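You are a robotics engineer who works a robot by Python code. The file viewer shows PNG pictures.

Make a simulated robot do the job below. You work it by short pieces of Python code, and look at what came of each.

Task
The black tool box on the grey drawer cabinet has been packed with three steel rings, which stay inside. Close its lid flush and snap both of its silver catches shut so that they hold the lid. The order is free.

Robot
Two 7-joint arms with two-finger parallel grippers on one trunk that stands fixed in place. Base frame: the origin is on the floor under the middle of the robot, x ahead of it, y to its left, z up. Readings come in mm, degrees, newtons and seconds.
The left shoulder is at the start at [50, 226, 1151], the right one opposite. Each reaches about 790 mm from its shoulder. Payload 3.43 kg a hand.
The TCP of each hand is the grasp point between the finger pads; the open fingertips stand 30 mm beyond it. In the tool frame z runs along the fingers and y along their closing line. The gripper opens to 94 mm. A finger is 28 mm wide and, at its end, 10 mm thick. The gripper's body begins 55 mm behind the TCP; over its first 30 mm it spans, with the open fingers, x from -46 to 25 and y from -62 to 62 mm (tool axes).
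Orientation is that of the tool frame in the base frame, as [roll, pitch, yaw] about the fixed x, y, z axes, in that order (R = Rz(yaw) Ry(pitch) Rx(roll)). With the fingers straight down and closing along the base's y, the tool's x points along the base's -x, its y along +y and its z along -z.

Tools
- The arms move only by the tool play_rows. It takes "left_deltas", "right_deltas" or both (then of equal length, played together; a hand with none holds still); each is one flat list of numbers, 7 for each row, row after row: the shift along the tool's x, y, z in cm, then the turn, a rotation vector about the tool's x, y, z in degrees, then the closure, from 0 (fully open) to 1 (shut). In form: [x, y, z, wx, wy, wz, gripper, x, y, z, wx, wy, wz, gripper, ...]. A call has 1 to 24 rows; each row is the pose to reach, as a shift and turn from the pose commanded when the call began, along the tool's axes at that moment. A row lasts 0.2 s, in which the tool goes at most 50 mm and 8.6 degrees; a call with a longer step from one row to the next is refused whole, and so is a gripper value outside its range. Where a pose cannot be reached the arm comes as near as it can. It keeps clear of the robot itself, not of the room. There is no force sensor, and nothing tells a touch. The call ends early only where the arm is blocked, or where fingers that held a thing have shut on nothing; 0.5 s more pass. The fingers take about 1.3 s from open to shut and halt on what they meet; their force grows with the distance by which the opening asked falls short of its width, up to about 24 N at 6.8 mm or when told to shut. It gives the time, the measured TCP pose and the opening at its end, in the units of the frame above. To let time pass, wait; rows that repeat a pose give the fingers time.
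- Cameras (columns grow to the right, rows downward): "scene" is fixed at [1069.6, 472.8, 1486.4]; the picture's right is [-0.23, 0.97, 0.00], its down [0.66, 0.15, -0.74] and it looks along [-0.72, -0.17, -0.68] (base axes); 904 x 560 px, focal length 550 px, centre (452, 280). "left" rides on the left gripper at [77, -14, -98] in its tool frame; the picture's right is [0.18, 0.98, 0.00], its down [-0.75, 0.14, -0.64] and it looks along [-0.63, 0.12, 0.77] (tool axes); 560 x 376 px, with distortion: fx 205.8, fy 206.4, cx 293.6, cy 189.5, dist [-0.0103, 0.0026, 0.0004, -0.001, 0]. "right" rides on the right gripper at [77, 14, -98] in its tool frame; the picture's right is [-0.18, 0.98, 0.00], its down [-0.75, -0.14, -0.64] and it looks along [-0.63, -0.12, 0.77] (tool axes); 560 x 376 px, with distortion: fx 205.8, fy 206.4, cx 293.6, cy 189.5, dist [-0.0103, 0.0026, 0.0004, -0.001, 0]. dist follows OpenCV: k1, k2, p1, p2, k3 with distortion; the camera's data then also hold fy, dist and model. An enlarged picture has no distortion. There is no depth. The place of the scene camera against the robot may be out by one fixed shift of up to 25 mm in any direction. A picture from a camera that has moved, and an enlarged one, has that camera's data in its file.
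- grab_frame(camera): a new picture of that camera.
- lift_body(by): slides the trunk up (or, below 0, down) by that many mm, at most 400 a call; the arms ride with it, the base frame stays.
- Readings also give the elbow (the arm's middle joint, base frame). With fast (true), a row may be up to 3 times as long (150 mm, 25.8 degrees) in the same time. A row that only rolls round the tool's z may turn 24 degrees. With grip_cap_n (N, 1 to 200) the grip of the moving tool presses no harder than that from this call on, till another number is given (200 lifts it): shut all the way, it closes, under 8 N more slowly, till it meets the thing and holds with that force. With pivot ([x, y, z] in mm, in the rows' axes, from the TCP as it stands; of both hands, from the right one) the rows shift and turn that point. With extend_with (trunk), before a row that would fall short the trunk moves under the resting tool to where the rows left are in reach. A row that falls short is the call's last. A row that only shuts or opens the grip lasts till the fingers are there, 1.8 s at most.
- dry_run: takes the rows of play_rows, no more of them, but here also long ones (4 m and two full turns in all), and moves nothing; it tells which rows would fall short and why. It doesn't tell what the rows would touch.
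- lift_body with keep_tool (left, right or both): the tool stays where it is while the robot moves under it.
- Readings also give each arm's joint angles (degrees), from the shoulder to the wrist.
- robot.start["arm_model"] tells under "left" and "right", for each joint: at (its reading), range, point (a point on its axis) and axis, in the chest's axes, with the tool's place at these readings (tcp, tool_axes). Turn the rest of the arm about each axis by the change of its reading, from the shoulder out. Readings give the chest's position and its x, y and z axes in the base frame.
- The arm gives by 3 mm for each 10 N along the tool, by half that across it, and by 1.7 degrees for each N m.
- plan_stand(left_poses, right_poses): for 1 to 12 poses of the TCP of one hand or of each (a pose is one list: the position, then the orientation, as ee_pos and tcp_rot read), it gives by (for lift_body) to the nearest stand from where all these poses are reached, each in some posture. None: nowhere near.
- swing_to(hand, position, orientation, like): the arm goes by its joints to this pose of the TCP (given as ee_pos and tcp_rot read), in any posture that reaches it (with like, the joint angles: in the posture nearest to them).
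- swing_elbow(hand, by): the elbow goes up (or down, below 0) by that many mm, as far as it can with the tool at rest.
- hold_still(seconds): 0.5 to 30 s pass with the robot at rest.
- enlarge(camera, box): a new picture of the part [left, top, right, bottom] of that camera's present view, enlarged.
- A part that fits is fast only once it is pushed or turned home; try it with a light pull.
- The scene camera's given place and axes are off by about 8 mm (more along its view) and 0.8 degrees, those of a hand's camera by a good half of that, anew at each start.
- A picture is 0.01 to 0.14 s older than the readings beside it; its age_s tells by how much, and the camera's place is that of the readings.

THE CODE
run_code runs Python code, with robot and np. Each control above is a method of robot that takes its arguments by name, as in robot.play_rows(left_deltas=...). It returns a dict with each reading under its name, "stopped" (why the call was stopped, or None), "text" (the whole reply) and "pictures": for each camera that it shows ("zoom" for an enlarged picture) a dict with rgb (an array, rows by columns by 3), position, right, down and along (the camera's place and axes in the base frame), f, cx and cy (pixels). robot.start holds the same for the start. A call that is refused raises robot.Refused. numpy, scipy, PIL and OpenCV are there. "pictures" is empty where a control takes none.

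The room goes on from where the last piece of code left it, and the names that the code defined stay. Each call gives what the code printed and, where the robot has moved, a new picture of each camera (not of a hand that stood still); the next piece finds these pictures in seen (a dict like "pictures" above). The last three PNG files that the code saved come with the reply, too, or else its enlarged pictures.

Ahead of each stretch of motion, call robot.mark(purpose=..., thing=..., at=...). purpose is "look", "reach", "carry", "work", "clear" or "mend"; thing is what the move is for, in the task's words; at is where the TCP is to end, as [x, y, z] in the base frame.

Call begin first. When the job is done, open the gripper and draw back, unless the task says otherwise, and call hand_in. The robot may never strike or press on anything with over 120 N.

Request:
begin()

```text
The code runs in /workdir/runs/start0.
t: 0.0
left_ee_pos: [289.7, 424.1, 1202.8]
left_tcp_rot: [180.0, 0.1, 180.0]
left_gripper_width: 93.9
left_joint angles: [18.7, 116.8, 8.5, 105.3, 123.9, -108.3, 18.4]
left_elbow: [24.2, 496.8, 1287.2]
right_ee_pos: [346.0, 17.8, 1199.4]
right_tcp_rot: [180.0, 0.0, 180.0]
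right_gripper_width: 94.0
right_joint angles: [115.4, 9.6, -73.6, 89.8, 116.5, -108.9, 88.5]
right_elbow: [321.0, -257.8, 1288.9]
trunk travel left (down, up): [-179.0, 88.0]
chest position: [1.0, 0.3, 1152.5]
chest axes: [[1.0, 0.0, 0.0], [0.0, 1.0, 0.0], [0.0, 0.0, 1.0]]
at 0 s; pictures: scene, right, left
```

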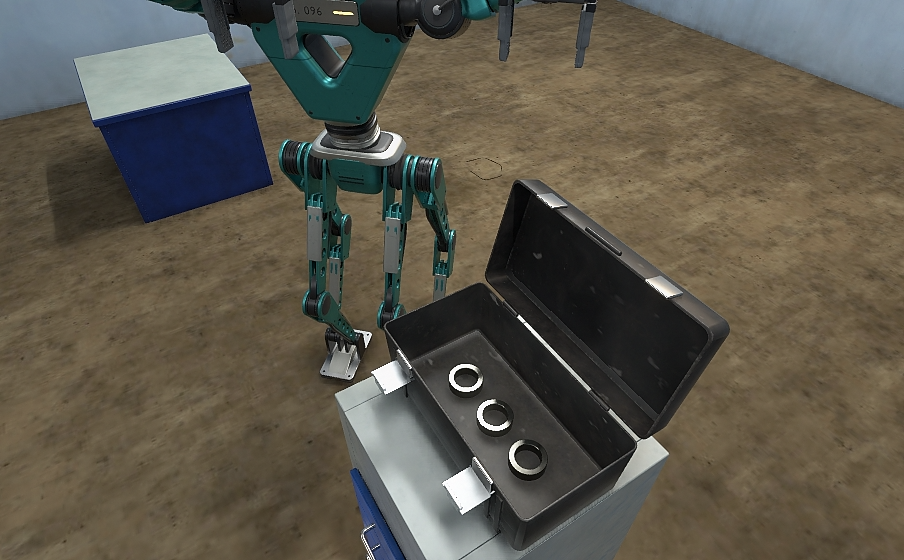

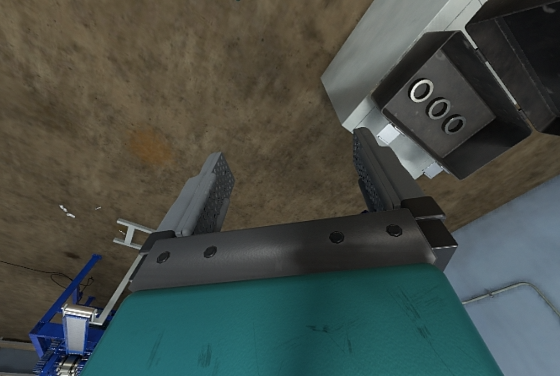

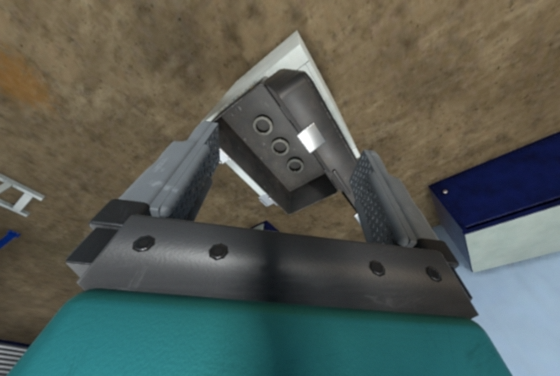

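```python
import numpy as np, json
from PIL import Image
print(robot.start.keys())
P=robot.start['pictures']
for k,v in P.items():
    print(k,{a:(b if a!='rgb' else b.shape) for a,b in v.items()})
print(robot.start['arm_model'])
r=robot.enlarge(camera='scene',box=[350,320,560,540])
print(r['text'])
z1=r['pictures']['zoom']; print({a:(b if a!='rgb' else b.shape) for a,b in z1.items()})
r=robot.enlarge(camera='scene',box=[470,160,750,450]); z2=r['pictures']['zoom']
r=robot.enlarge(camera='right',box=[340,0,560,200]); z3=r['pictures']['zoom']
```

```text
dict_keys(['stopped', 'text', 't', 'left_ee_pos', 'left_tcp_rot', 'left_gripper_width', 'left_joint angles', 'left_elbow', 'right_ee_pos', 'right_tcp_rot', 'right_gripper_width', 'right_joint angles', 'right_elbow', 'trunk travel left (down, up)', 'chest position', 'chest axes', 'pictures', 'arm_model'])
scene {'position': array([1069.6,  472.8, 1486.4]), 'right': array([-0.2288,  0.9735,  0.    ]), 'down': array([ 0.6585,  0.1548, -0.7365]), 'along': array([-0.717 , -0.1685, -0.6764]), 'f': 549.7, 'cx': 452.0, 'cy': 280.0, 'age_s': 0.044, 'rgb': (560, 904, 3)}
right {'position': array([ 269.5,   33.2, 1298.3]), 'right': array([1.845e-01, 9.828e-01, 1.000e-04]), 'down': array([ 0.7539, -0.1416,  0.6416]), 'along': array([ 0.6306, -0.1183, -0.767 ]), 'f': 205.8, 'cx': 293.6, 'cy': 189.5, 'fy': 206.4, 'dist': array([-0.0103,  0.0026,  0.0004, -0.001 ,  0.    ]), 'model': 'radial', 'age_s': 0.031, 'rgb': (376, 560, 3)}
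left {'position': array([ 213.2,  409. , 1300.9]), 'right': array([-1.851e-01,  9.827e-01,  1.000e-04]), 'down': array([0.7528, 0.1418, 0.6429]), 'along': array([ 0.6317,  0.1192, -0.766 ]), 'f': 205.8, 'cx': 293.6, 'cy': 189.5, 'fy': 206.4, 'dist': array([-0.0103,  0.0026,  0.0004, -0.001 ,  0.    ]), 'model': 'radial', 'age_s': 0.055, 'rgb': (376, 560, 3)}
{'left': {'at': [18.65, 116.84, 8.55, 105.25, 123.85, -108.29, 18.39], 'range': [[-66.0, 170.0], [-23.0, 147.0], [-147.0, 147.0], [2.0, 144.0], [-164.0, 164.0], [-115.0, 115.0], [-172.0, 172.0]], 'point': [[50.0, 161.2, 0.0], [50.0, 225.6, 0.0], [36.8, 306.9, 39.0], [24.0, 495.3, 138.8], [110.7, 484.0, 178.9], [290.8, 424.2, 241.6], [290.8, 424.2, 186.6]], 'axis': [[0.0, -1.0, 0.0], [0.9475, 0.0, 0.3198], [0.1444, -0.8923, -0.4278], [0.423, 0.4465, -0.7885], [-0.901, 0.2995, -0.3138], [-0.3154, -0.949, 0.0], [0.0, 0.0, 1.0]], 'slides': [False, False, False, False, False, False, False], 'tcp': [290.8, 424.2, 51.6], 'tool_axes': [[-1.0, 0.0, 0.0], [0.0, 1.0, 0.0], [0.0, 0.0, -1.0]]}, 'right': {'at': [115.45, 9.57, -73.62, 89.83, 116.54, -108.93, 88.46], 'range': [[-66.0, 170.0], [-23.0, 147.0], [-147.0, 147.0], [2.0, 144.0], [-164.0, 164.0], [-115.0, 115.0], [-172.0, 172.0]], 'point': [[50.0, -161.2, 0.0], [50.0, -225.6, 0.0], [131.2, -240.8, 38.6], [321.0, -257.2, 135.2], [341.2, -171.6, 174.2], [346.3, 17.4, 239.0], [346.3, 17.4, 184.0]], 'axis': [[0.0, -1.0, 0.0], [0.4297, 0.0, -0.903], [0.8904, -0.1662, 0.4237], [-0.4546, -0.2781, 0.8462], [0.0255, 0.9456, 0.3245], [0.9996, -0.027, 0.0], [0.0, 0.0001, -1.0]], 'slides': [False, False, False, False, False, False, False], 'tcp': [346.3, 17.4, 49.0], 'tool_axes': [[-1.0, 0.0001, 0.0], [0.0001, 1.0, 0.0001], [0.0, 0.0001, -1.0]]}}
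2.55 times; it has an f, cx and cy of its own
{'position': array([1069.6,  472.8, 1486.4]), 'right': array([-0.2288,  0.9735,  0.    ]), 'down': array([ 0.6585,  0.1548, -0.7365]), 'along': array([-0.717 , -0.1685, -0.6764]), 'f': 1399.2, 'cx': 444.4, 'cy': -101.8, 'age_s': 0.044, 'rgb': (560, 904, 3)}
at 0 s; pictures: 002_zoom.png, 003_zoom.png, 004_zoom.png
```

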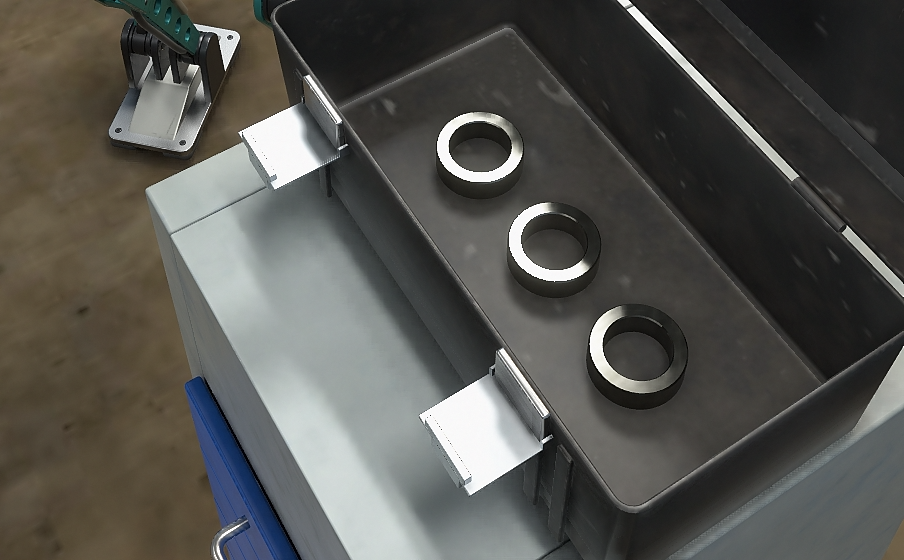

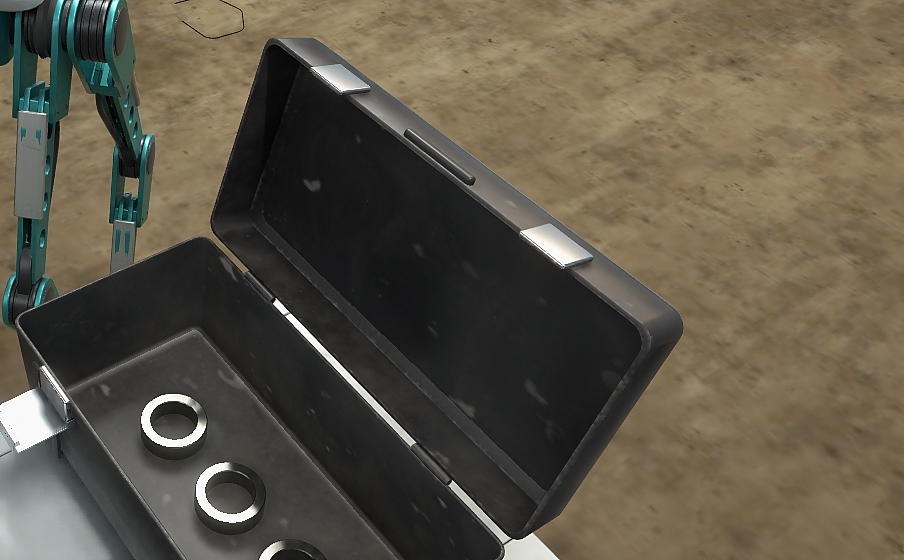

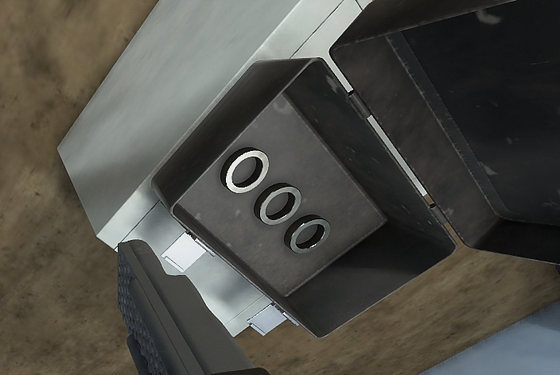

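```python
z4=robot.enlarge(camera='scene',box=[420,440,540,530])['pictures']['zoom']
z5=robot.enlarge(camera='scene',box=[350,330,450,410])['pictures']['zoom']
z6=robot.enlarge(camera='left',box=[190,30,390,230])['pictures']['zoom']
for z in (z2,z3,z4,z5,z6): print({a:(b if a!='rgb' else b.shape) for a,b in z.items()})
```

```text
{'position': array([1069.6,  472.8, 1486.4]), 'right': array([-0.2288,  0.9735,  0.    ]), 'down': array([ 0.6585,  0.1548, -0.7365]), 'along': array([-0.717 , -0.1685, -0.6764]), 'f': 1061.5, 'cx': 146.9, 'cy': 231.7, 'age_s': 0.044, 'rgb': (560, 904, 3)}
{'position': array([ 269.5,   33.2, 1298.3]), 'right': array([1.845e-01, 9.828e-01, 1.000e-04]), 'down': array([ 0.7539, -0.1416,  0.6416]), 'along': array([ 0.6306, -0.1183, -0.767 ]), 'f': 382.5, 'cx': 6.9, 'cy': 355.9, 'age_s': 0.031, 'rgb': (375, 560, 3)}
{'position': array([1069.6,  472.8, 1486.4]), 'right': array([-0.2288,  0.9735,  0.    ]), 'down': array([ 0.6585,  0.1548, -0.7365]), 'along': array([-0.717 , -0.1685, -0.6764]), 'f': 3420.3, 'cx': 277.8, 'cy': -995.6, 'age_s': 0.044, 'rgb': (560, 904, 3)}
{'position': array([1069.6,  472.8, 1486.4]), 'right': array([-0.2288,  0.9735,  0.    ]), 'down': array([ 0.6585,  0.1548, -0.7365]), 'along': array([-0.717 , -0.1685, -0.6764]), 'f': 3847.8, 'cx': 816.0, 'cy': -350.0, 'age_s': 0.044, 'rgb': (560, 904, 3)}
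{'position': array([ 213.2,  409. , 1300.9]), 'right': array([-1.851e-01,  9.827e-01,  1.000e-04]), 'down': array([0.7528, 0.1418, 0.6429]), 'along': array([ 0.6317,  0.1192, -0.766 ]), 'f': 384.5, 'cx': 286.1, 'cy': 299.7, 'age_s': 0.055, 'rgb': (375, 560, 3)}
at 0 s; pictures: 005_zoom.png, 006_zoom.png, 007_zoom.png
```

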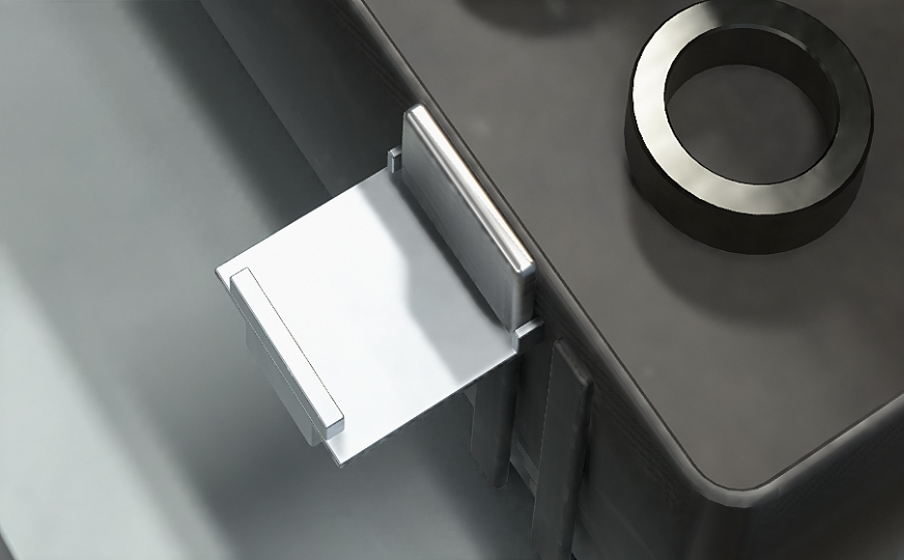

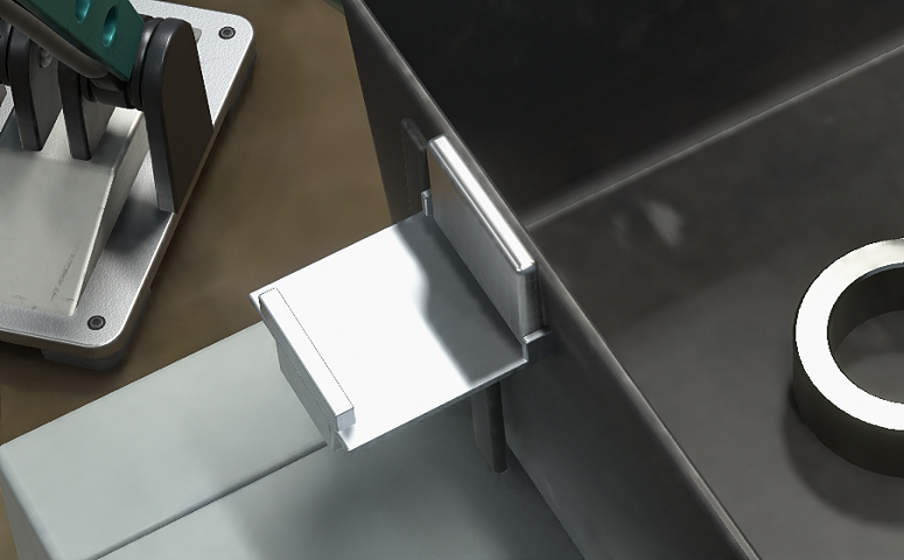

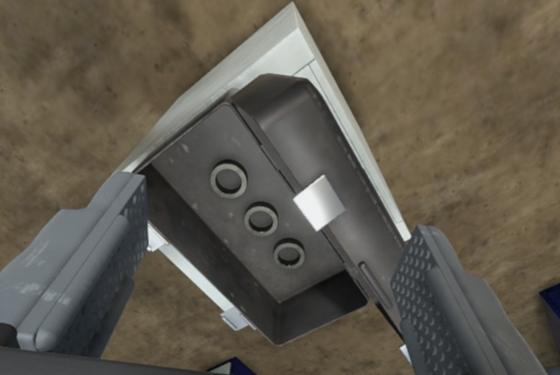

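```python
import cv2
def ray(c,uv):
    u,v=uv
    if 'dist' in c and c.get('dist') is not None:
        K=np.array([[c['f'],0,c['cx']],[0,c['fy'],c['cy']],[0,0,1]])
        x,y=cv2.undistortPoints(np.array([[[u,v]]],float),K,np.array(c['dist']))[0,0]
    else:
        x=(u-c['cx'])/c['f']; y=(v-c['cy'])/c.get('fy',c['f'])
    d=x*np.array(c['right'])+y*np.array(c['down'])+np.array(c['along'])
    return np.array(c['position'],float),d/np.linalg.norm(d)
def proj(c,p):
    q=np.array(p,float)-c['position']
    x,y,z=q@c['right'],q@c['down'],q@c['along']
    x/=z;y/=z
    if 'dist' in c and c.get('dist') is not None:
        k1,k2,p1,p2,k3=c['dist']; r2=x*x+y*y
        s=1+k1*r2+k2*r2**2+k3*r2**3
        x,y=x*s+2*p1*x*y+p2*(r2+2*x*x), y*s+p1*(r2+2*y*y)+2*p2*x*y
    return np.array([c['cx']+c['f']*x,c['cy']+c.get('fy',c['f'])*y])
def tri(*obs):
    A=np.zeros((3,3));b=np.zeros(3);R=[]
    for c,uv in obs:
        o,d=ray(c,uv);M=np.eye(3)-np.outer(d,d);A+=M;b+=M@o;R.append((o,M))
    p=np.linalg.solve(A,b)
    return p.round(1),[round(float(np.linalg.norm(M@(p-o))),1) for o,M in R]
def onz(c,uv,z):
    o,d=ray(c,uv);return (o+d*(z-o[2])/d[2]).round(1)
np.set_printoptions(suppress=True,precision=3)
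for a,b,c in [((480,147),(246,171),(229,180)),((554,242),(279,204),(261,219)),((637,348),(309,235),(289,254))]:
    print('ring',tri((z1,a),(z3,b),(z6,c)),tri((z1,a),(z3,b)),tri((z1,a),(z6,c)),tri((z3,b),(z6,c)))
print('A',tri((z2,(19,320)),(z3,(173,209))))
print('B',tri((z2,(207,238)),(z3,(319,59))))
print('C',tri((z2,(503,549)),(z3,(455,247)),(z6,(367,303))))
print('D',tri((z1,(627,509)),(z3,(321,336)),(z6,(277,343))))
print('catch1 tip a',tri((z5,(250,296)),(z3,(162,256))))
print('catch1 tip b',tri((z5,(349,449)),(z3,(183,272))))
print('catch2 tip a',tri((z4,(216,271)),(z3,(248,321))))
print('catch2 tip b',tri((z4,(340,465)),(z3,(264,335))))
print('keeper1',tri((z2,(311,68)),(z6,(293,199))),tri((z2,(342,94)),(z6,(318,231))),tri((z2,(340,64)),(z6,(324,175))),tri((z2,(370,88)),(z6,(344,209))))
print('cab corner',tri((z1,(146,189)),(z3,(98,234))))
```

```text
ring (array([480.6, 358.3, 693.5]), [4.8, 8.3, 6.2]) (array([480.5, 354.5, 695.9]), [5.8, 5.8]) (array([478.4, 362.1, 698.4]), [2.7, 2.7]) (array([491.7, 362.7, 669.2]), [0.6, 0.6])
ring (array([542.5, 421. , 689.9]), [4.7, 8.1, 5.2]) (array([542.1, 417.7, 691.1]), [6.0, 6.0]) (array([540.2, 424.4, 694.6]), [1.6, 1.6]) (array([555.1, 426.8, 667. ]), [0.1, 0.1])
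ring (array([605.7, 484. , 688.6]), [4.9, 8.3, 4.8]) (array([605.3, 481. , 689.3]), [6.3, 6.3]) (array([603.3, 487.1, 693.4]), [1.1, 1.1]) (array([620.7, 491.7, 665.7]), [0.2, 0.2])
A (array([477.1, 215.3, 796. ]), [2.5, 2.5])
B (array([343.6, 354. , 799.1]), [7.5, 7.5])
C (array([612.1, 625.8, 788.2]), [8.1, 10.8, 4.8])
D (array([749. , 489.2, 782.8]), [3.6, 6.1, 3.7])
catch1 tip a (array([556.8, 214.8, 768.7]), [2.0, 2.0])
catch1 tip b (array([591. , 249.6, 766. ]), [2.5, 2.5])
catch2 tip a (array([711.6, 371.8, 758.8]), [2.8, 2.8])
catch2 tip b (array([748.5, 407.3, 758.3]), [3.9, 3.9])
keeper1 (array([ 347.3,  438.7, 1010.5]), [1.3, 1.3]) (array([ 373.5,  466.1, 1007.9]), [1.3, 1.3]) (array([ 325.9,  460. , 1003.7]), [0.9, 0.9]) (array([ 352.1,  485.3, 1001.9]), [0.2, 0.2])
cab corner (array([548.9, 136.3, 673.8]), [0.4, 0.4])
at 0 s; pictures: none, as the robot has not moved
```

```python
za=robot.enlarge(camera='scene',box=[470,0,620,93])['pictures']['zoom']
zb=robot.enlarge(camera='scene',box=[180,0,330,93])['pictures']['zoom']
zc=robot.enlarge(camera='right',box=[345,95,475,190])['pictures']['zoom']
from scipy.spatial.transform import Rotation as Rot
def Rof(rpy): return Rot.from_euler('xyz',rpy,degrees=True).as_matrix()
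S=robot.start
for h,z in (('left',za),('right',zb)):
    R=Rof(S[h+'_tcp_rot']);p=np.array(S[h+'_ee_pos'])
    for s in (-1,1):
        print(h,s,[proj(z,p+R@[x,s*y,30]).round(0) for x in(-14,0,14) for y in (47,57)])
```

```text
left -1 [array([241., 459.]), array([199., 455.]), array([250., 436.]), array([209., 432.]), array([259., 413.]), array([218., 410.])]
left 1 [array([646., 497.]), array([691., 501.]), array([650., 473.]), array([694., 477.]), array([654., 449.]), array([697., 453.])]
right -1 [array([301., 410.]), array([264., 406.]), array([330., 388.]), array([294., 384.]), array([359., 367.]), array([323., 363.])]
right 1 [array([657., 445.]), array([695., 449.]), array([682., 422.]), array([720., 426.]), array([707., 400.]), array([745., 404.])]
at 0 s; pictures: 008_zoom.png, 009_zoom.png, 010_zoom.png
```

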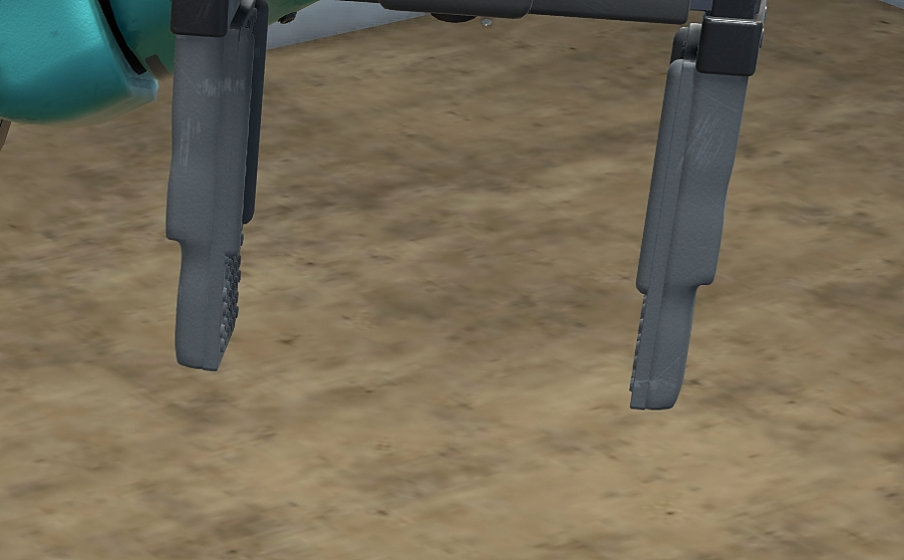

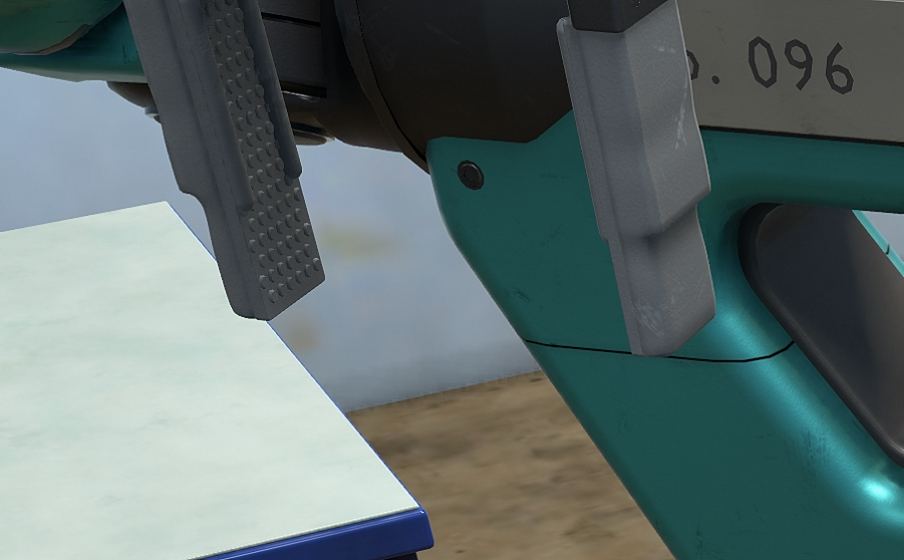

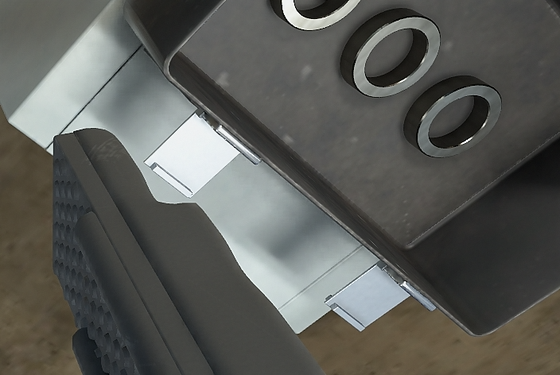

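```python
zd=robot.enlarge(camera='scene',box=[490,165,640,258])['pictures']['zoom']
ze=robot.enlarge(camera='left',box=[240,60,370,160])['pictures']['zoom']
zf=robot.enlarge(camera='scene',box=[600,255,750,348])['pictures']['zoom']
```

```text
at 0 s; pictures: 011_zoom.png, 012_zoom.png, 013_zoom.png
```

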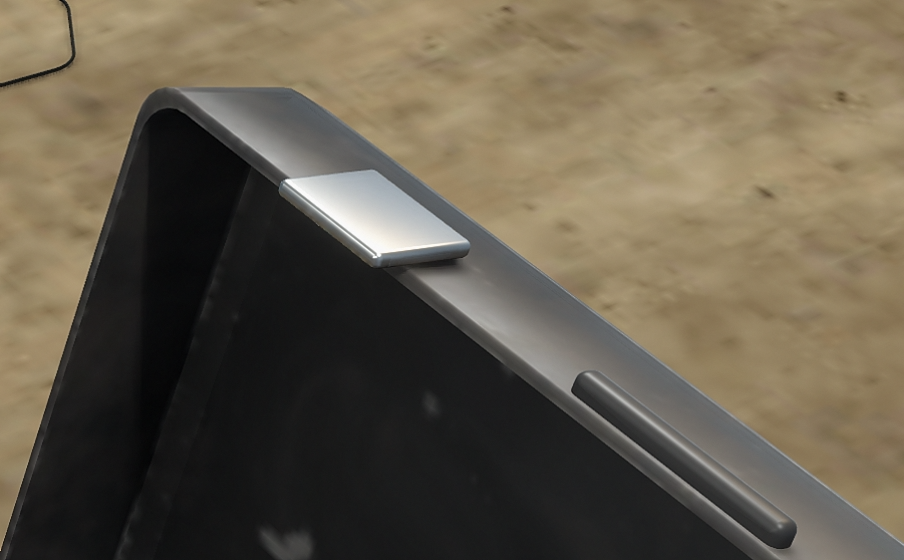

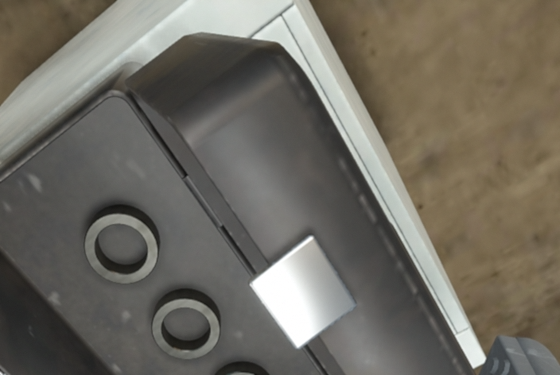

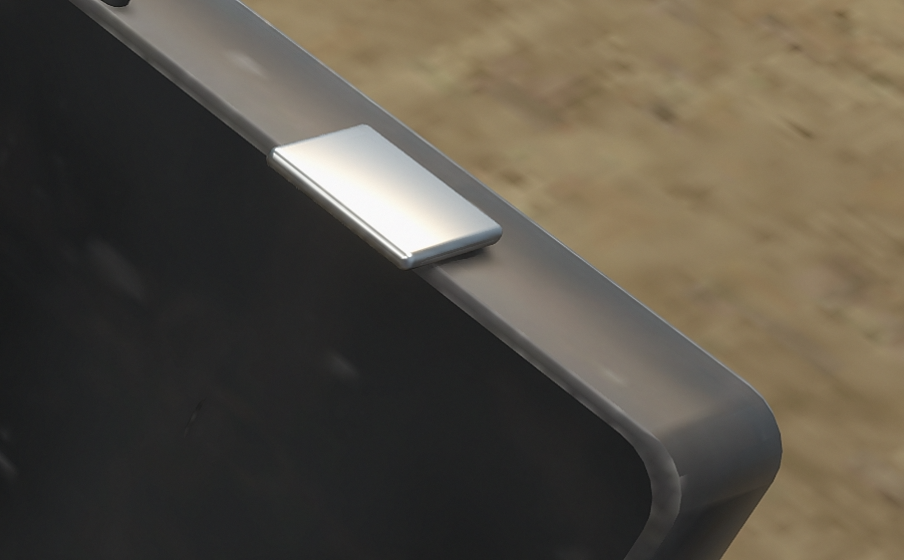

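```python
zg=robot.enlarge(camera='scene',box=[460,260,610,353])['pictures']['zoom']
zh=robot.enlarge(camera='scene',box=[550,370,700,463])['pictures']['zoom']
zi=robot.enlarge(camera='right',box=[420,10,560,150])['pictures']['zoom']
```

```text
at 0 s; pictures: 014_zoom.png, 015_zoom.png, 016_zoom.png
```

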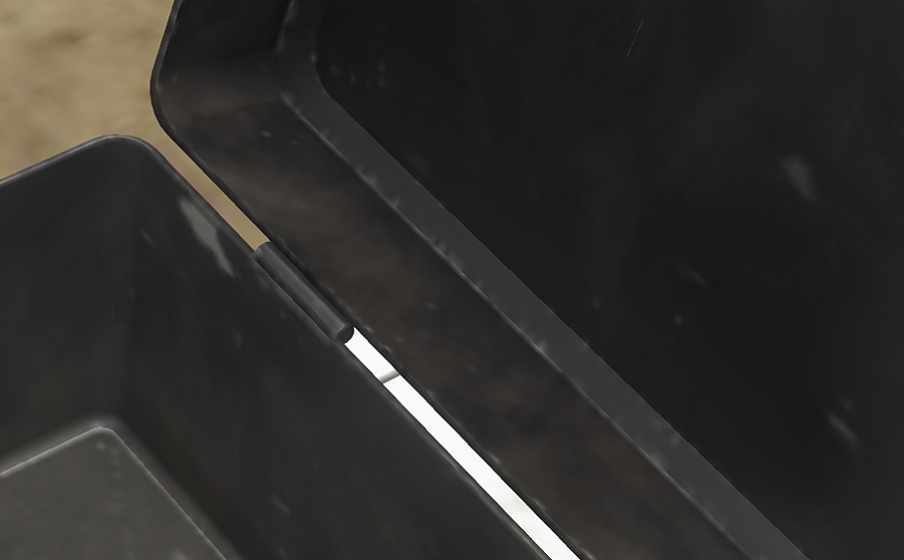

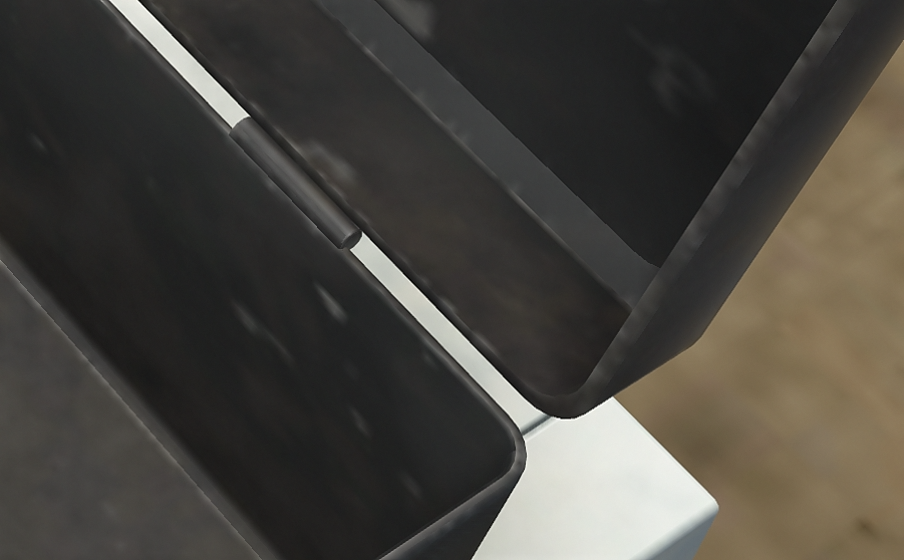

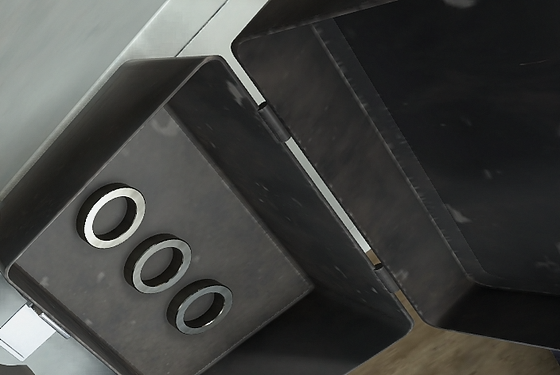

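```python
from scipy.optimize import least_squares
def adj(c,d):
    c2=dict(c);Rr=Rot.from_rotvec(np.radians(d[3:6])).as_matrix()
    c2['position']=np.array(c['position'])+d[:3]
    for k in('right','down','along'):c2[k]=Rr@np.array(c[k])
    return c2
camof={id(z):'s' for z in (z1,z2,z4,z5,za,zb,zd,zf,zg,zh)}
camof.update({id(z):'r' for z in (z3,zc,zi)});camof.update({id(z):'l' for z in (z6,ze)})
# box frame: origin middle of hinge axis; u along hinge (away from robot), f to the front (catches), z up
names=dict(ox=478,oy=495,oz=795,yaw=45.,h1=125,h2=85,ct_f=260,ct_z=-25,cb_f=205,cb_z=-25,c1=135,c2=87,k1=130,k2=92,ka_f=-50,ka_z=205,kb_f=-80,kb_z=200,rz=-100,r1u=-88,r1f=100,r2u=0,r2f=100,r3u=88,r3f=100,cz=-120,q1u=-210,q1f=300)
def bp(m,u,f,z):
    a=np.radians(m['yaw']);U=np.array([np.cos(a),np.sin(a),0]);F=np.array([np.sin(a),-np.cos(a),0])
    return np.array([m['ox'],m['oy'],m['oz']])+u*U+f*F+np.array([0,0,z])
def tip(h,x,y,st=S): return np.array(st[h+'_ee_pos'])+Rof(st[h+'_tcp_rot'])@[x,y,30]
def obs(m):
    B=lambda u,f,z:bp(m,u,f,z)
    return [
    (tip('left',-14,-47),[(za,(217,370),4)]),(tip('left',-14,47),[(za,(630,408),4)]),
    (tip('right',-14,-47),[(zb,(269,320),4)]),(tip('right',14,-47),[(zb,(325,279),4)]),(tip('right',-14,47),[(zb,(633,355),4)]),
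    (B(m['r1u'],m['r1f'],m['rz']),[(z1,(480,147),1),(z3,(246,171),1),(zi,(115,218),1.5),(ze,(121,248),1.5)]),
    (B(m['r2u'],m['r2f'],m['rz']),[(z1,(554,242),1),(zc,(397,57),2),(zi,(162,266),1.5),(ze,(186,328),1.5)]),
    (B(m['r3u'],m['r3f'],m['rz']),[(z1,(637,348),1),(zc,(459,121),2),(zi,(204,309),1.5),(z6,(289,254),1)]),
    (B(-m['h1'],0,0),[(zg,(262,250),4),(zi,(265,108),2)]),(B(-m['h2'],0,0),[(zg,(345,334),3),(zi,(286,137),2)]),
    (B(m['h2'],0,0),[(zh,(241,127),4),(zi,(380,267),2)]),(B(m['h1'],0,0),[(zh,(351,239),3),(zi,(396,289),2)]),
    (B(-m['c1'],m['ct_f'],m['ct_z']),[(z5,(250,295),2),(zc,(144,162),1.5)]),(B(-m['c2'],m['ct_f'],m['ct_z']),[(z5,(349,449),2),(zc,(188,198),1.5)]),
    (B(m['c2'],m['ct_f'],m['ct_z']),[(z4,(216,270),2),(zc,(325,302),1.5)]),(B(m['c1'],m['ct_f'],m['ct_z']),[(z4,(340,464),2),(zc,(361,331),1.5)]),
    (B(-m['c1'],m['cb_f'],m['cb_z']),[(z5,(424,211),4)]),(B(-m['c2'],m['cb_f'],m['cb_z']),[(z5,(527,359),3)]),
    (B(m['c2'],m['cb_f'],m['cb_z']),[(z4,(388,168),4)]),(B(m['c1'],m['cb_f'],m['cb_z']),[(z4,(518,351),3)]),
    (B(-m['k1'],m['ka_f'],m['ka_z']),[(zd,(281,180),3),(ze,(250,284),2)]),(B(-m['k2'],m['ka_f'],m['ka_z']),[(zd,(378,257),3),(ze,(297,348),2)]),
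    (B(-m['k1'],m['kb_f'],m['kb_z']),[(zd,(374,169),3),(ze,(312,235),2)]),(B(-m['k2'],m['kb_f'],m['kb_z']),[(zd,(470,242),3),(ze,(356,305),2)]),
    (B(m['k2'],m['ka_f'],m['ka_z']),[(zf,(270,150),3)]),(B(m['k1'],m['ka_f'],m['ka_z']),[(zf,(408,257),3)]),
    (B(m['k2'],m['kb_f'],m['kb_z']),[(zf,(366,123),3)]),(B(m['k1'],m['kb_f'],m['kb_z']),[(zf,(502,227),3)]),
    (B(m['q1u'],m['q1f'],m['cz']),[(z1,(146,189),1.5),(zc,(9,120),3)]),
    ]
keys=list(names)
def res(x):
    m=dict(zip(keys,x[18:]));D={'s':x[:6],'r':x[6:12],'l':x[12:18]}
    r=[x[:3]/15,x[3:6]/0.5,x[6:9]/2.5,x[9:12]/0.3,x[12:15]/2.5,x[15:18]/0.3]
    for p,os_ in obs(m):
        for c,uv,s in os_:
            r.append((proj(adj(c,D[camof[id(c)]]),p)-uv)/s)
    return np.concatenate(r)
sol=least_squares(res,np.r_[np.zeros(18),[names[k] for k in keys]])
x=sol.x;M=dict(zip(keys,x[18:]));D={'s':x[:6],'r':x[6:12],'l':x[12:18]}
sd=np.sqrt(np.diag(np.linalg.inv(sol.jac.T@sol.jac)))
print(D);print({k:(round(M[k],1),round(s,1)) for k,s in zip(keys,sd[18:])});print(sol.fun.round(1))
```

```text
{'s': array([ 5.471,  3.328, -7.919,  0.272, -0.639, -0.181]), 'r': array([-2.033,  1.822,  2.607,  0.425, -0.189,  0.094]), 'l': array([ 0.347,  1.071,  0.028,  0.324, -0.195,  0.042])}
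{'ox': (np.float64(481.3), np.float64(1.8)), 'oy': (np.float64(505.4), np.float64(1.1)), 'oz': (np.float64(782.8), np.float64(2.3)), 'yaw': (np.float64(44.9), np.float64(0.2)), 'h1': (np.float64(131.2), np.float64(0.8)), 'h2': (np.float64(92.3), np.float64(0.7)), 'ct_f': (np.float64(259.8), np.float64(1.2)), 'ct_z': (np.float64(-30.3), np.float64(1.2)), 'cb_f': (np.float64(213.9), np.float64(1.2)), 'cb_z': (np.float64(-29.3), np.float64(1.4)), 'c1': (np.float64(137.6), np.float64(0.5)), 'c2': (np.float64(86.8), np.float64(0.4)), 'k1': (np.float64(131.2), np.float64(0.5)), 'k2': (np.float64(92.9), np.float64(0.5)), 'ka_f': (np.float64(-45.0), np.float64(0.9)), 'ka_z': (np.float64(210.5), np.float64(1.6)), 'kb_f': (np.float64(-76.7), np.float64(0.9)), 'kb_z': (np.float64(202.9), np.float64(1.5)), 'rz': (np.float64(-102.1), np.float64(1.2)), 'r1u': (np.float64(-90.7), np.float64(0.8)), 'r1f': (np.float64(103.9), np.float64(0.9)), 'r2u': (np.float64(-0.2), np.float64(0.7)), 'r2f': (np.float64(103.9), np.float64(0.9)), 'r3u': (np.float64(89.0), np.float64(0.8)), 'r3f': (np.float64(103.8), np.float64(0.9)), 'cz': (np.float64(-126.1), np.float64(2.8)), 'q1u': (np.float64(-198.4), np.float64(1.9)), 'q1f': (np.float64(312.4), np.float64(1.7))}
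[ 0.4  0.2 -0.5  0.5 -1.3 -0.4 -0.8  0.7  1.   1.4 -0.6  0.3  0.1  0.4
  0.   1.1 -0.6  0.1  1.2 -0.  -0.4 -0.2  0.1  0.   0.8 -0.3 -1.2  0.1
 -0.2  0.1  0.7  0.3 -0.8 -0.3  0.5 -0.2  0.4  0.  -0.6 -0.2 -0.4  0.3
  0.2 -0.2  0.4 -0.5 -0.3 -0.2 -0.3  0.4 -0.3  1.1  0.5  0.4 -0.5 -1.5
 -0.5  0.   0.7  0.3 -0.  -0.1  0.1  0.2 -0.6 -0.   0.4  0.7  0.  -0.1
 -0.2 -0.3 -0.1  0.3  0.9 -0.6  0.1  0.2  0.5  1.  -0.2 -0.  -0.   0.
  0.1 -0.1  0.1  0.1  0.3 -0.3 -0.4  0.2  0.   0.5 -0.  -0.3 -0.3 -0.2
 -0.3  0.1 -0.1  0.1  0.1  0.3  0.1  0.2 -0.1 -0.3  0.2 -0.3  0.1 -0.
 -0.3 -0.2  0.3 -0.1  0.2 -0.  -0.3  0.2]
at 0 s; pictures: none, as the robot has not moved
```

```python
a=np.radians(M['yaw']);U=np.array([np.cos(a),np.sin(a),0]);F=np.array([np.sin(a),-np.cos(a),0]);Z=np.array([0,0,1.]);O=np.array([M['ox'],M['oy'],M['oz']])
BM=np.array([U,F,Z])
def B(u,f,z): return O+u*U+f*F+z*Z
def toB(p): return BM@(np.array(p)-O)
def hit(c,cam,uv,ax,val):
    o,d=ray(adj(c,D[cam]),uv);o=toB(o);d=BM@d
    return (o+d*(val-o[ax])/d[ax]).round(1)
print('mount top near', hit(z4,'s',(524,274),0,134),hit(z4,'s',(535,264),0,134),'far',hit(z4,'s',(405,111),0,90),hit(z4,'s',(419,103),0,90))
print('mount bottom', hit(z4,'s',(513,331),0,134))
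print('ear',[hit(z4,'s',p,0,137.6) for p in [(519,337),(543,323),(540,338),(518,351)]])
print('hook',[hit(z4,'s',p,0,132.5) for p in [(327,428),(345,416),(344,430),(327,440),(312,447)]])
print('hook far',[hit(z4,'s',p,0,92) for p in [(230,276),(247,267)]])
print('tab',[hit(z4,'s',p,0,127) for p in [(312,447),(322,441)]],hit(z4,'s',(246,342),0,97))
print('tab1',[hit(z5,'s',p,0,-97) for p in [(328,447),(338,440)]],hit(z5,'s',(280,372),0,-127))
print('rim',[hit(z4,'s',p,2,0) for p in [(352,0),(600,370),(690,485),(730,507),(780,490),(900,415)]])
print('rim back',[hit(zh,'s',p,2,0) for p in [(100,0),(400,300),(510,418),(525,450),(500,492),(400,558)]])
print('rim near',[hit(zg,'s',p,2,0) for p in [(0,180),(100,137),(150,147)]])
print('lid', [hit(zf,'s',p,0,131.2) for p in [(408,257),(405,269),(502,227),(497,241)]])
print('lid edge', [hit(zf,'s',p,0,195) for p in [(680,480),(782,450)]],[hit(zh,'s',p,0,195) for p in [(590,410),(698,341)]])
print('lid left', [hit(ze,'l',p,0,-195) for p in [(127,80),(190,34),(280,43),(185,140)]])
print('lid near', [hit(zd,'s',p,0,-188) for p in [(165,88),(292,88)]])
print('lip',[hit(zd,'s',p,0,u) for p,u in [((585,372),-37),((792,520),37),((783,548),37)]])
sc=P['scene']
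print('cab',[hit(sc,'s',p,2,-126) for p in [(335,394),(669,454),(653,436),(410,556),(607,499)]],hit(z6,'l',(294,2),2,-126))
print('ribs',[hit(z4,'s',p,1,210) for p in [(555,342),(585,385),(500,490)]])
```

```text
mount top near [134.  211.1  -2.8] [134.  208.3  -1.2] far [ 90.  212.6  -0.5] [ 90.  208.8  -0.6]
mount bottom [134.  212.4 -27.6]
ear [array([137.6, 213.6, -22.7]), array([137.6, 207.3, -23.1]), array([137.6, 207.6, -29.8]), array([137.6, 213.5, -29.4])]
hook [array([132.5, 259.7, -22.6]), array([132.5, 255.2, -22.2]), array([132.5, 255.3, -28.8]), array([132.5, 259.7, -28.5]), array([132.5, 263.5, -27.4])]
hook far [array([ 92. , 259.3, -24.4]), array([ 92. , 254.9, -24.9])]
tab [array([127. , 259.8, -42.3]), array([127. , 257.2, -42.4])] [ 97.  258.3 -48.1]
tab1 [array([-97. , 260.8, -40.8]), array([-97. , 258.2, -40. ])] [-127.   259.1  -48.3]
rim [array([ 61.1, 207.9,   0. ]), array([160.6, 210.5,   0. ]), array([189.7, 209. ,   0. ]), array([197.6, 204.8,   0. ]), array([200.2, 194.1,   0. ]), array([201. , 163.4,   0. ])]
rim back [array([42.9,  4.1,  0. ]), array([150.4,   1.6,   0. ]), array([187.4,   2.4,   0. ]), array([195.3,   5.5,   0. ]), array([199.9,  18.3,   0. ]), array([199.8,  49.6,   0. ])]
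rim near [array([-197.7,   49.8,    0. ]), array([-197.5,   13.7,    0. ]), array([-185.9,    3.3,    0. ])]
lid [array([131.2, -44.9, 210.6]), array([131.2, -45.5, 206.8]), array([131.2, -76.5, 202.9]), array([131.2, -76.7, 198.6])]
lid edge [array([195. , -58.6, 194.6]), array([195. , -97.2, 180.7])] [array([195. , -17. ,  -2.8]), array([195. , -54.1,  -4.5])]
lid left [array([-195. ,    2.6,  -30. ]), array([-195. ,  -48.7,  -13.1]), array([-195. , -102.1,  177.7]), array([-195. ,  -58.1,  216.5])]
lid near [array([-188. ,  -51.1,  205.3]), array([-188. ,  -96.4,  189.9])]
lip [array([-37. , -64.9, 203. ]), array([ 37. , -58.1, 212.5]), array([ 37. , -57.7, 204.3])]
cab [array([-198.7,  312. , -126. ]), array([ 197.8, -105.1, -126. ]), array([ 160.6, -107.8, -126. ]), array([ 113.9,  330.6, -126. ]), array([ 200.2,   34. , -126. ])] [-225.9 -117.1 -126. ]
ribs [array([145.2, 210. , -15.4]), array([156.3, 210. , -15.5]), array([ 132.6,  210. , -114.1])]
at 0 s; pictures: none, as the robot has not moved
```

```python
AM=S['arm_model']
def fk(h,q,chest):
    m=AM[h];R=np.eye(3);t=np.zeros(3);pts=[]
    for i in range(7):
        p=np.array(m['point'][i]);ax=np.array(m['axis'][i]);ax=ax/np.linalg.norm(ax)
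        pts.append(R@p+t+chest)
        Ri=Rot.from_rotvec(ax*np.radians(q[i]-m['at'][i])).as_matrix()
        t=t+R@(p-Ri@p);R=R@Ri
    return R@np.array(m['tcp'])+t+chest,R@np.array(m['tool_axes']).T,np.array(pts)
def ik(h,p,R,q0,chest,w=0.02):
    rg=np.array(AM[h]['range']);q0=np.clip(q0,rg[:,0]+.1,rg[:,1]-.1)
    def f(q):
        pp,RR,_=fk(h,q,chest)
        return np.r_[pp-p,np.degrees(Rot.from_matrix(RR@R.T).as_rotvec())*3,w*(q-q0)]
    s=least_squares(f,q0,bounds=(rg[:,0],rg[:,1]))
    return s.x,np.linalg.norm(s.fun[:6])
def Rax(z,y):
    z=np.array(z,float);z/=np.linalg.norm(z);y=np.array(y,float);y=y-z*(y@z);y/=np.linalg.norm(y)
    return np.column_stack([np.cross(y,z),y,z])
def lidpose(th,u=-198,r=170,n=25,tilt=20):
    t=np.radians(th);rad=np.cos(t)*F+np.sin(t)*Z;nn=-np.sin(t)*F+np.cos(t)*Z;k=np.radians(tilt)
    return O+u*U+r*rad+n*nn,Rax(np.cos(k)*U-np.sin(k)*rad,nn)
ch=np.array(S['chest position'])
for tilt in (0,20,35,45):
    q=np.array(S['left_joint angles'])
    print('tilt',tilt)
    for th in (104,80,55,30,5):
        p,R=lidpose(th,tilt=tilt);q,e=ik('left',p,R,q,ch);print(th,p.round(),q.round(),round(e,1),fk('left',q,ch)[2][3].round())
```

```text
tilt 0
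104 [295. 412. 942.] [ -18.   76.  -42.  140.  -51. -109.  126.] 0.0 [  38.  517. 1063.]
80 [345. 362. 955.] [   1.   61.  -48.  138.  -52. -108.   84.] 0.0 [ 67. 483. 990.]
55 [396. 311. 936.] [  15.   46.  -57.  126.  -54. -108.   53.] 0.0 [118. 435. 941.]
30 [436. 270. 889.] [  22.   36.  -64.  110.  -54. -107.   33.] 0.0 [155. 390. 918.]
5 [459. 247. 823.] [  25.   28.  -70.   92.  -52. -105.   18.] 0.0 [174. 353. 905.]
tilt 20
104 [295. 412. 942.] [-22.  88. -34. 144. -30. -99. 136.] 23.4 [  58.  529. 1125.]
80 [345. 362. 955.] [   9.   62.  -43.  144.  -22. -114.   82.] 1.9 [  91.  487. 1002.]
55 [396. 311. 936.] [  12.   33.  -40.  127.  -46. -115.   37.] 0.0 [123. 380. 900.]
30 [436. 270. 889.] [  20.   22.  -49.  105.  -54. -115.   22.] 0.0 [160. 327. 887.]
5 [459. 247. 823.] [  24.   15.  -56.   80.  -57. -113.   14.] 0.0 [181. 287. 884.]
tilt 35
104 [295. 412. 942.] [  3. 106. -52. 144.  -7. -71. 145.] 40.3 [  60.  522. 1222.]
80 [345. 362. 955.] [  56.   72.  -79.  144.   18. -115.  103.] 4.8 [ 145.  509. 1093.]
55 [396. 311. 936.] [ 101.   38. -130.  125.   52. -115.  115.] 0.0 [ 297.  402. 1185.]
30 [436. 270. 889.] [  93.   16. -136.   98.   64. -115.   99.] 0.0 [ 348.  294. 1155.]
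5 [459. 247. 823.] [  78.   -1. -147.   67.   67. -115.   75.] 0.5 [ 345.  207. 1075.]
tilt 45
104 [295. 412. 942.] [ 27. 113. -63. 144.  21. -51. 126.] 31.8 [  11.  512. 1249.]
80 [345. 362. 955.] [  48.   74.  -63.  143.   31. -112.   99.] 0.0 [ 132.  513. 1092.]
55 [396. 311. 936.] [  97.   43. -121.  121.   58. -115.  109.] 0.0 [ 286.  419. 1172.]
30 [436. 270. 889.] [  93.   17. -132.   93.   71. -115.   96.] 0.0 [ 346.  299. 1152.]
5 [459. 247. 823.] [  77.   -3. -147.   58.   76. -115.   72.] 3.5 [ 343.  198. 1069.]
at 0 s; pictures: none, as the robot has not moved
```

```python
from scipy.spatial.transform import Slerp
def ikm(h,p,R,q0,chest):
    rg=np.array(AM[h]['range']);q0=np.clip(q0,rg[:,0]+.1,rg[:,1]-.1)
    def f(q):
        pp,RR,_=fk(h,q,chest)
        mg=np.minimum(q-rg[:,0],rg[:,1]-q)
        return np.r_[pp-p,np.degrees(Rot.from_matrix(RR@R.T).as_rotvec())*3,0.02*(q-q0),0.05*np.maximum(0,20-mg)]
    s=least_squares(f,q0,bounds=(rg[:,0],rg[:,1]),max_nfev=30)
    return s.x,np.linalg.norm(s.fun[:6])
def interp(a,b,n):
    sl=Slerp([0,1],Rot.from_matrix([a[1],b[1]]))
    return [(a[0]+(b[0]-a[0])*t,sl(t).as_matrix()) for t in np.arange(1,n+1)/n]
def pose(st,h): return np.array(st[h+'_ee_pos'],float),Rof(st[h+'_tcp_rot'])
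import time
def trial(h,u,r,t0,t1,dz):
    c=ch+[0,0,dz];q=np.array(S[h+'_joint angles']);p0=pose(S,h);p0=(p0[0]+[0,0,dz],p0[1])
    path=interp(p0,lidpose(104,u,r,25,t0),3)+[lidpose(th,u,r,25,t0+(t1-t0)*(104-th)/99) for th in (80,55,30,5)]
    rg=np.array(AM[h]['range']);Q=[];E=[]
    for p,R in path:
        q,e=ikm(h,p,R,q,c);Q.append(q);E.append(e)
    Q=np.array(Q);mg=np.minimum(Q-rg[:,0],rg[:,1]-Q)[2:].min(0)
    print(h,u,r,t0,t1,dz,'err',round(max(E),1),'marg',mg.round(),Q[2].round(),Q[-1].round())
t=time.time()
for dz in (0,-170):
    for (u,r,t0,t1) in [(-160,200,60,60),(-65,200,45,45),(-65,200,30,30),(65,200,30,30),(-198,170,0,0),(-198,170,-15,-15)]:
        trial('left',u,r,t0,t1,dz)
    for tl in (0,20,35): trial('right',-198,175,tl,tl,dz)
print(time.time()-t)
```

```text
left -160 200 60 60 0 err 10.5 marg [74. 11. 14.  5. 83.  0. 78.] [ 46. 117. -64. 139.  60. -49.  92.] [  61.  -12. -133.    8.   57. -115.   43.]
left -65 200 45 45 0 err 12.8 marg [ 88.  18.  32.   6. 122.   3.  71.] [ 44. 108. -63. 126.  39. -48. 101.] [  61.   -5. -115.    8.   28.  -97.   37.]
left -65 200 30 30 0 err 0.0 marg [ 96.  31.  33.  14. 146.   3.  51.] [ 46. 104. -73. 130.  10. -59. 121.] [  64.    8. -114.   38.   18. -103.   44.]
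left 65 200 30 30 0 err 35.0 marg [ 96.  28.  62.   6. 142.  27.  70.] [ 30.  92. -48. 101.  22. -44. 102.] [ 60.   5. -85.   8. -10. -70.  33.]
left -198 170 0 0 0 err 65.9 marg [ 78.  47.  69.   4. 101.   0.  40.] [  16.   80.  -78.  140.  -46. -115.  132.] [ 16.  24. -56.  92. -63. -97.  13.]
left -198 170 -15 -15 0 err 71.9 marg [57. 57. 85. 14. 92.  0. 48.] [  -9.   69.  -52.  130.  -66. -115.  124.] [ 15.  34. -62.  99. -62. -86.  18.]
right -198 175 0 0 0 err 59.7 marg [80.  0. 57. 60. 74. 69.  0.] [ 33. -23. -90.  75. -50. -39.  67.] [ 14. -19. -45.  62. -90.  -3. 172.]
right -198 175 20 20 0 err 76.2 marg [102.   0.  57.  52. 143.  62.  64.] [ 40. -23. -90.  81. -21. -49.  53.] [ 36.  -8. -71.  54.   9.  13. 108.]
right -198 175 35 35 0 err 93.7 marg [105.   0.  39.  42. 118.  58.  58.] [ 49. -23. -90.  83.  -1. -57.  51.] [  57.   -9. -108.   44.   40.   32.  114.]
left -160 200 60 60 -170 err 130.4 marg [ 0.  0. 89. 14. 61.  0. 90.] [ 49. 125. -30. 130. 100. -69.  71.] [ -66.  147.   53.  103.   73. -115.   64.]
left -65 200 45 45 -170 err 103.8 marg [ 0.  0. 92. 22. 83.  4. 91.] [ 45. 115. -33. 122.  75. -64.  76.] [ -66.  147.   45.   97.   53. -103.   49.]
left -65 200 30 30 -170 err 0.1 marg [ 59.  33.  12.  13. 114.   0.  81.] [ 52. 114. -43. 131.  50. -64.  91.] [  97.   16. -135.   73.   46. -112.   47.]
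left 65 200 30 30 -170 err 0.0 marg [ 93.  39.  66.  30. 114.  16. 100.] [ 32.  96. -22. 101.  50. -59.  72.] [ 73.  16. -81.  32. -10. -91.  16.]
left -198 170 0 0 -170 err 79.1 marg [  0.   0. 109.   0. 119.   0.   0.] [ -36.  146.    3.  144.   37. -115.  172.] [ -66.  147.   38.  131.   26. -111.   57.]
left -198 170 -15 -15 -170 err 63.4 marg [ 65.  55.   0.   0. 109.   0.  53.] [ 105.   92. -147.  144.  -55. -115.  119.] [ 27.  42. -58. 127. -47. -97.  -6.]
right -198 175 0 0 -170 err 76.7 marg [ 88.   0.  57.  53. 134.  54.  19.] [ 75. -23. -90.  90. -11. -51.  70.] [ 44.  -6. -74.  86. -30. -37. 153.]
right -198 175 20 20 -170 err 89.8 marg [ 69.   0.  57.  53. 133.  60.  52.] [ 97. -23. -90.  90.  25. -54.  72.] [ 49.  -1. -71.  84.  11. -15. 120.]
right -198 175 35 35 -170 err 100.3 marg [ 60.   0.  48.  57. 105.  64.  68.] [109. -23. -90.  87.  50. -51.  70.] [ 75.   2. -99.  76.  58.  10. 104.]
3.516610860824585
at 0 s; pictures: none, as the robot has not moved
```

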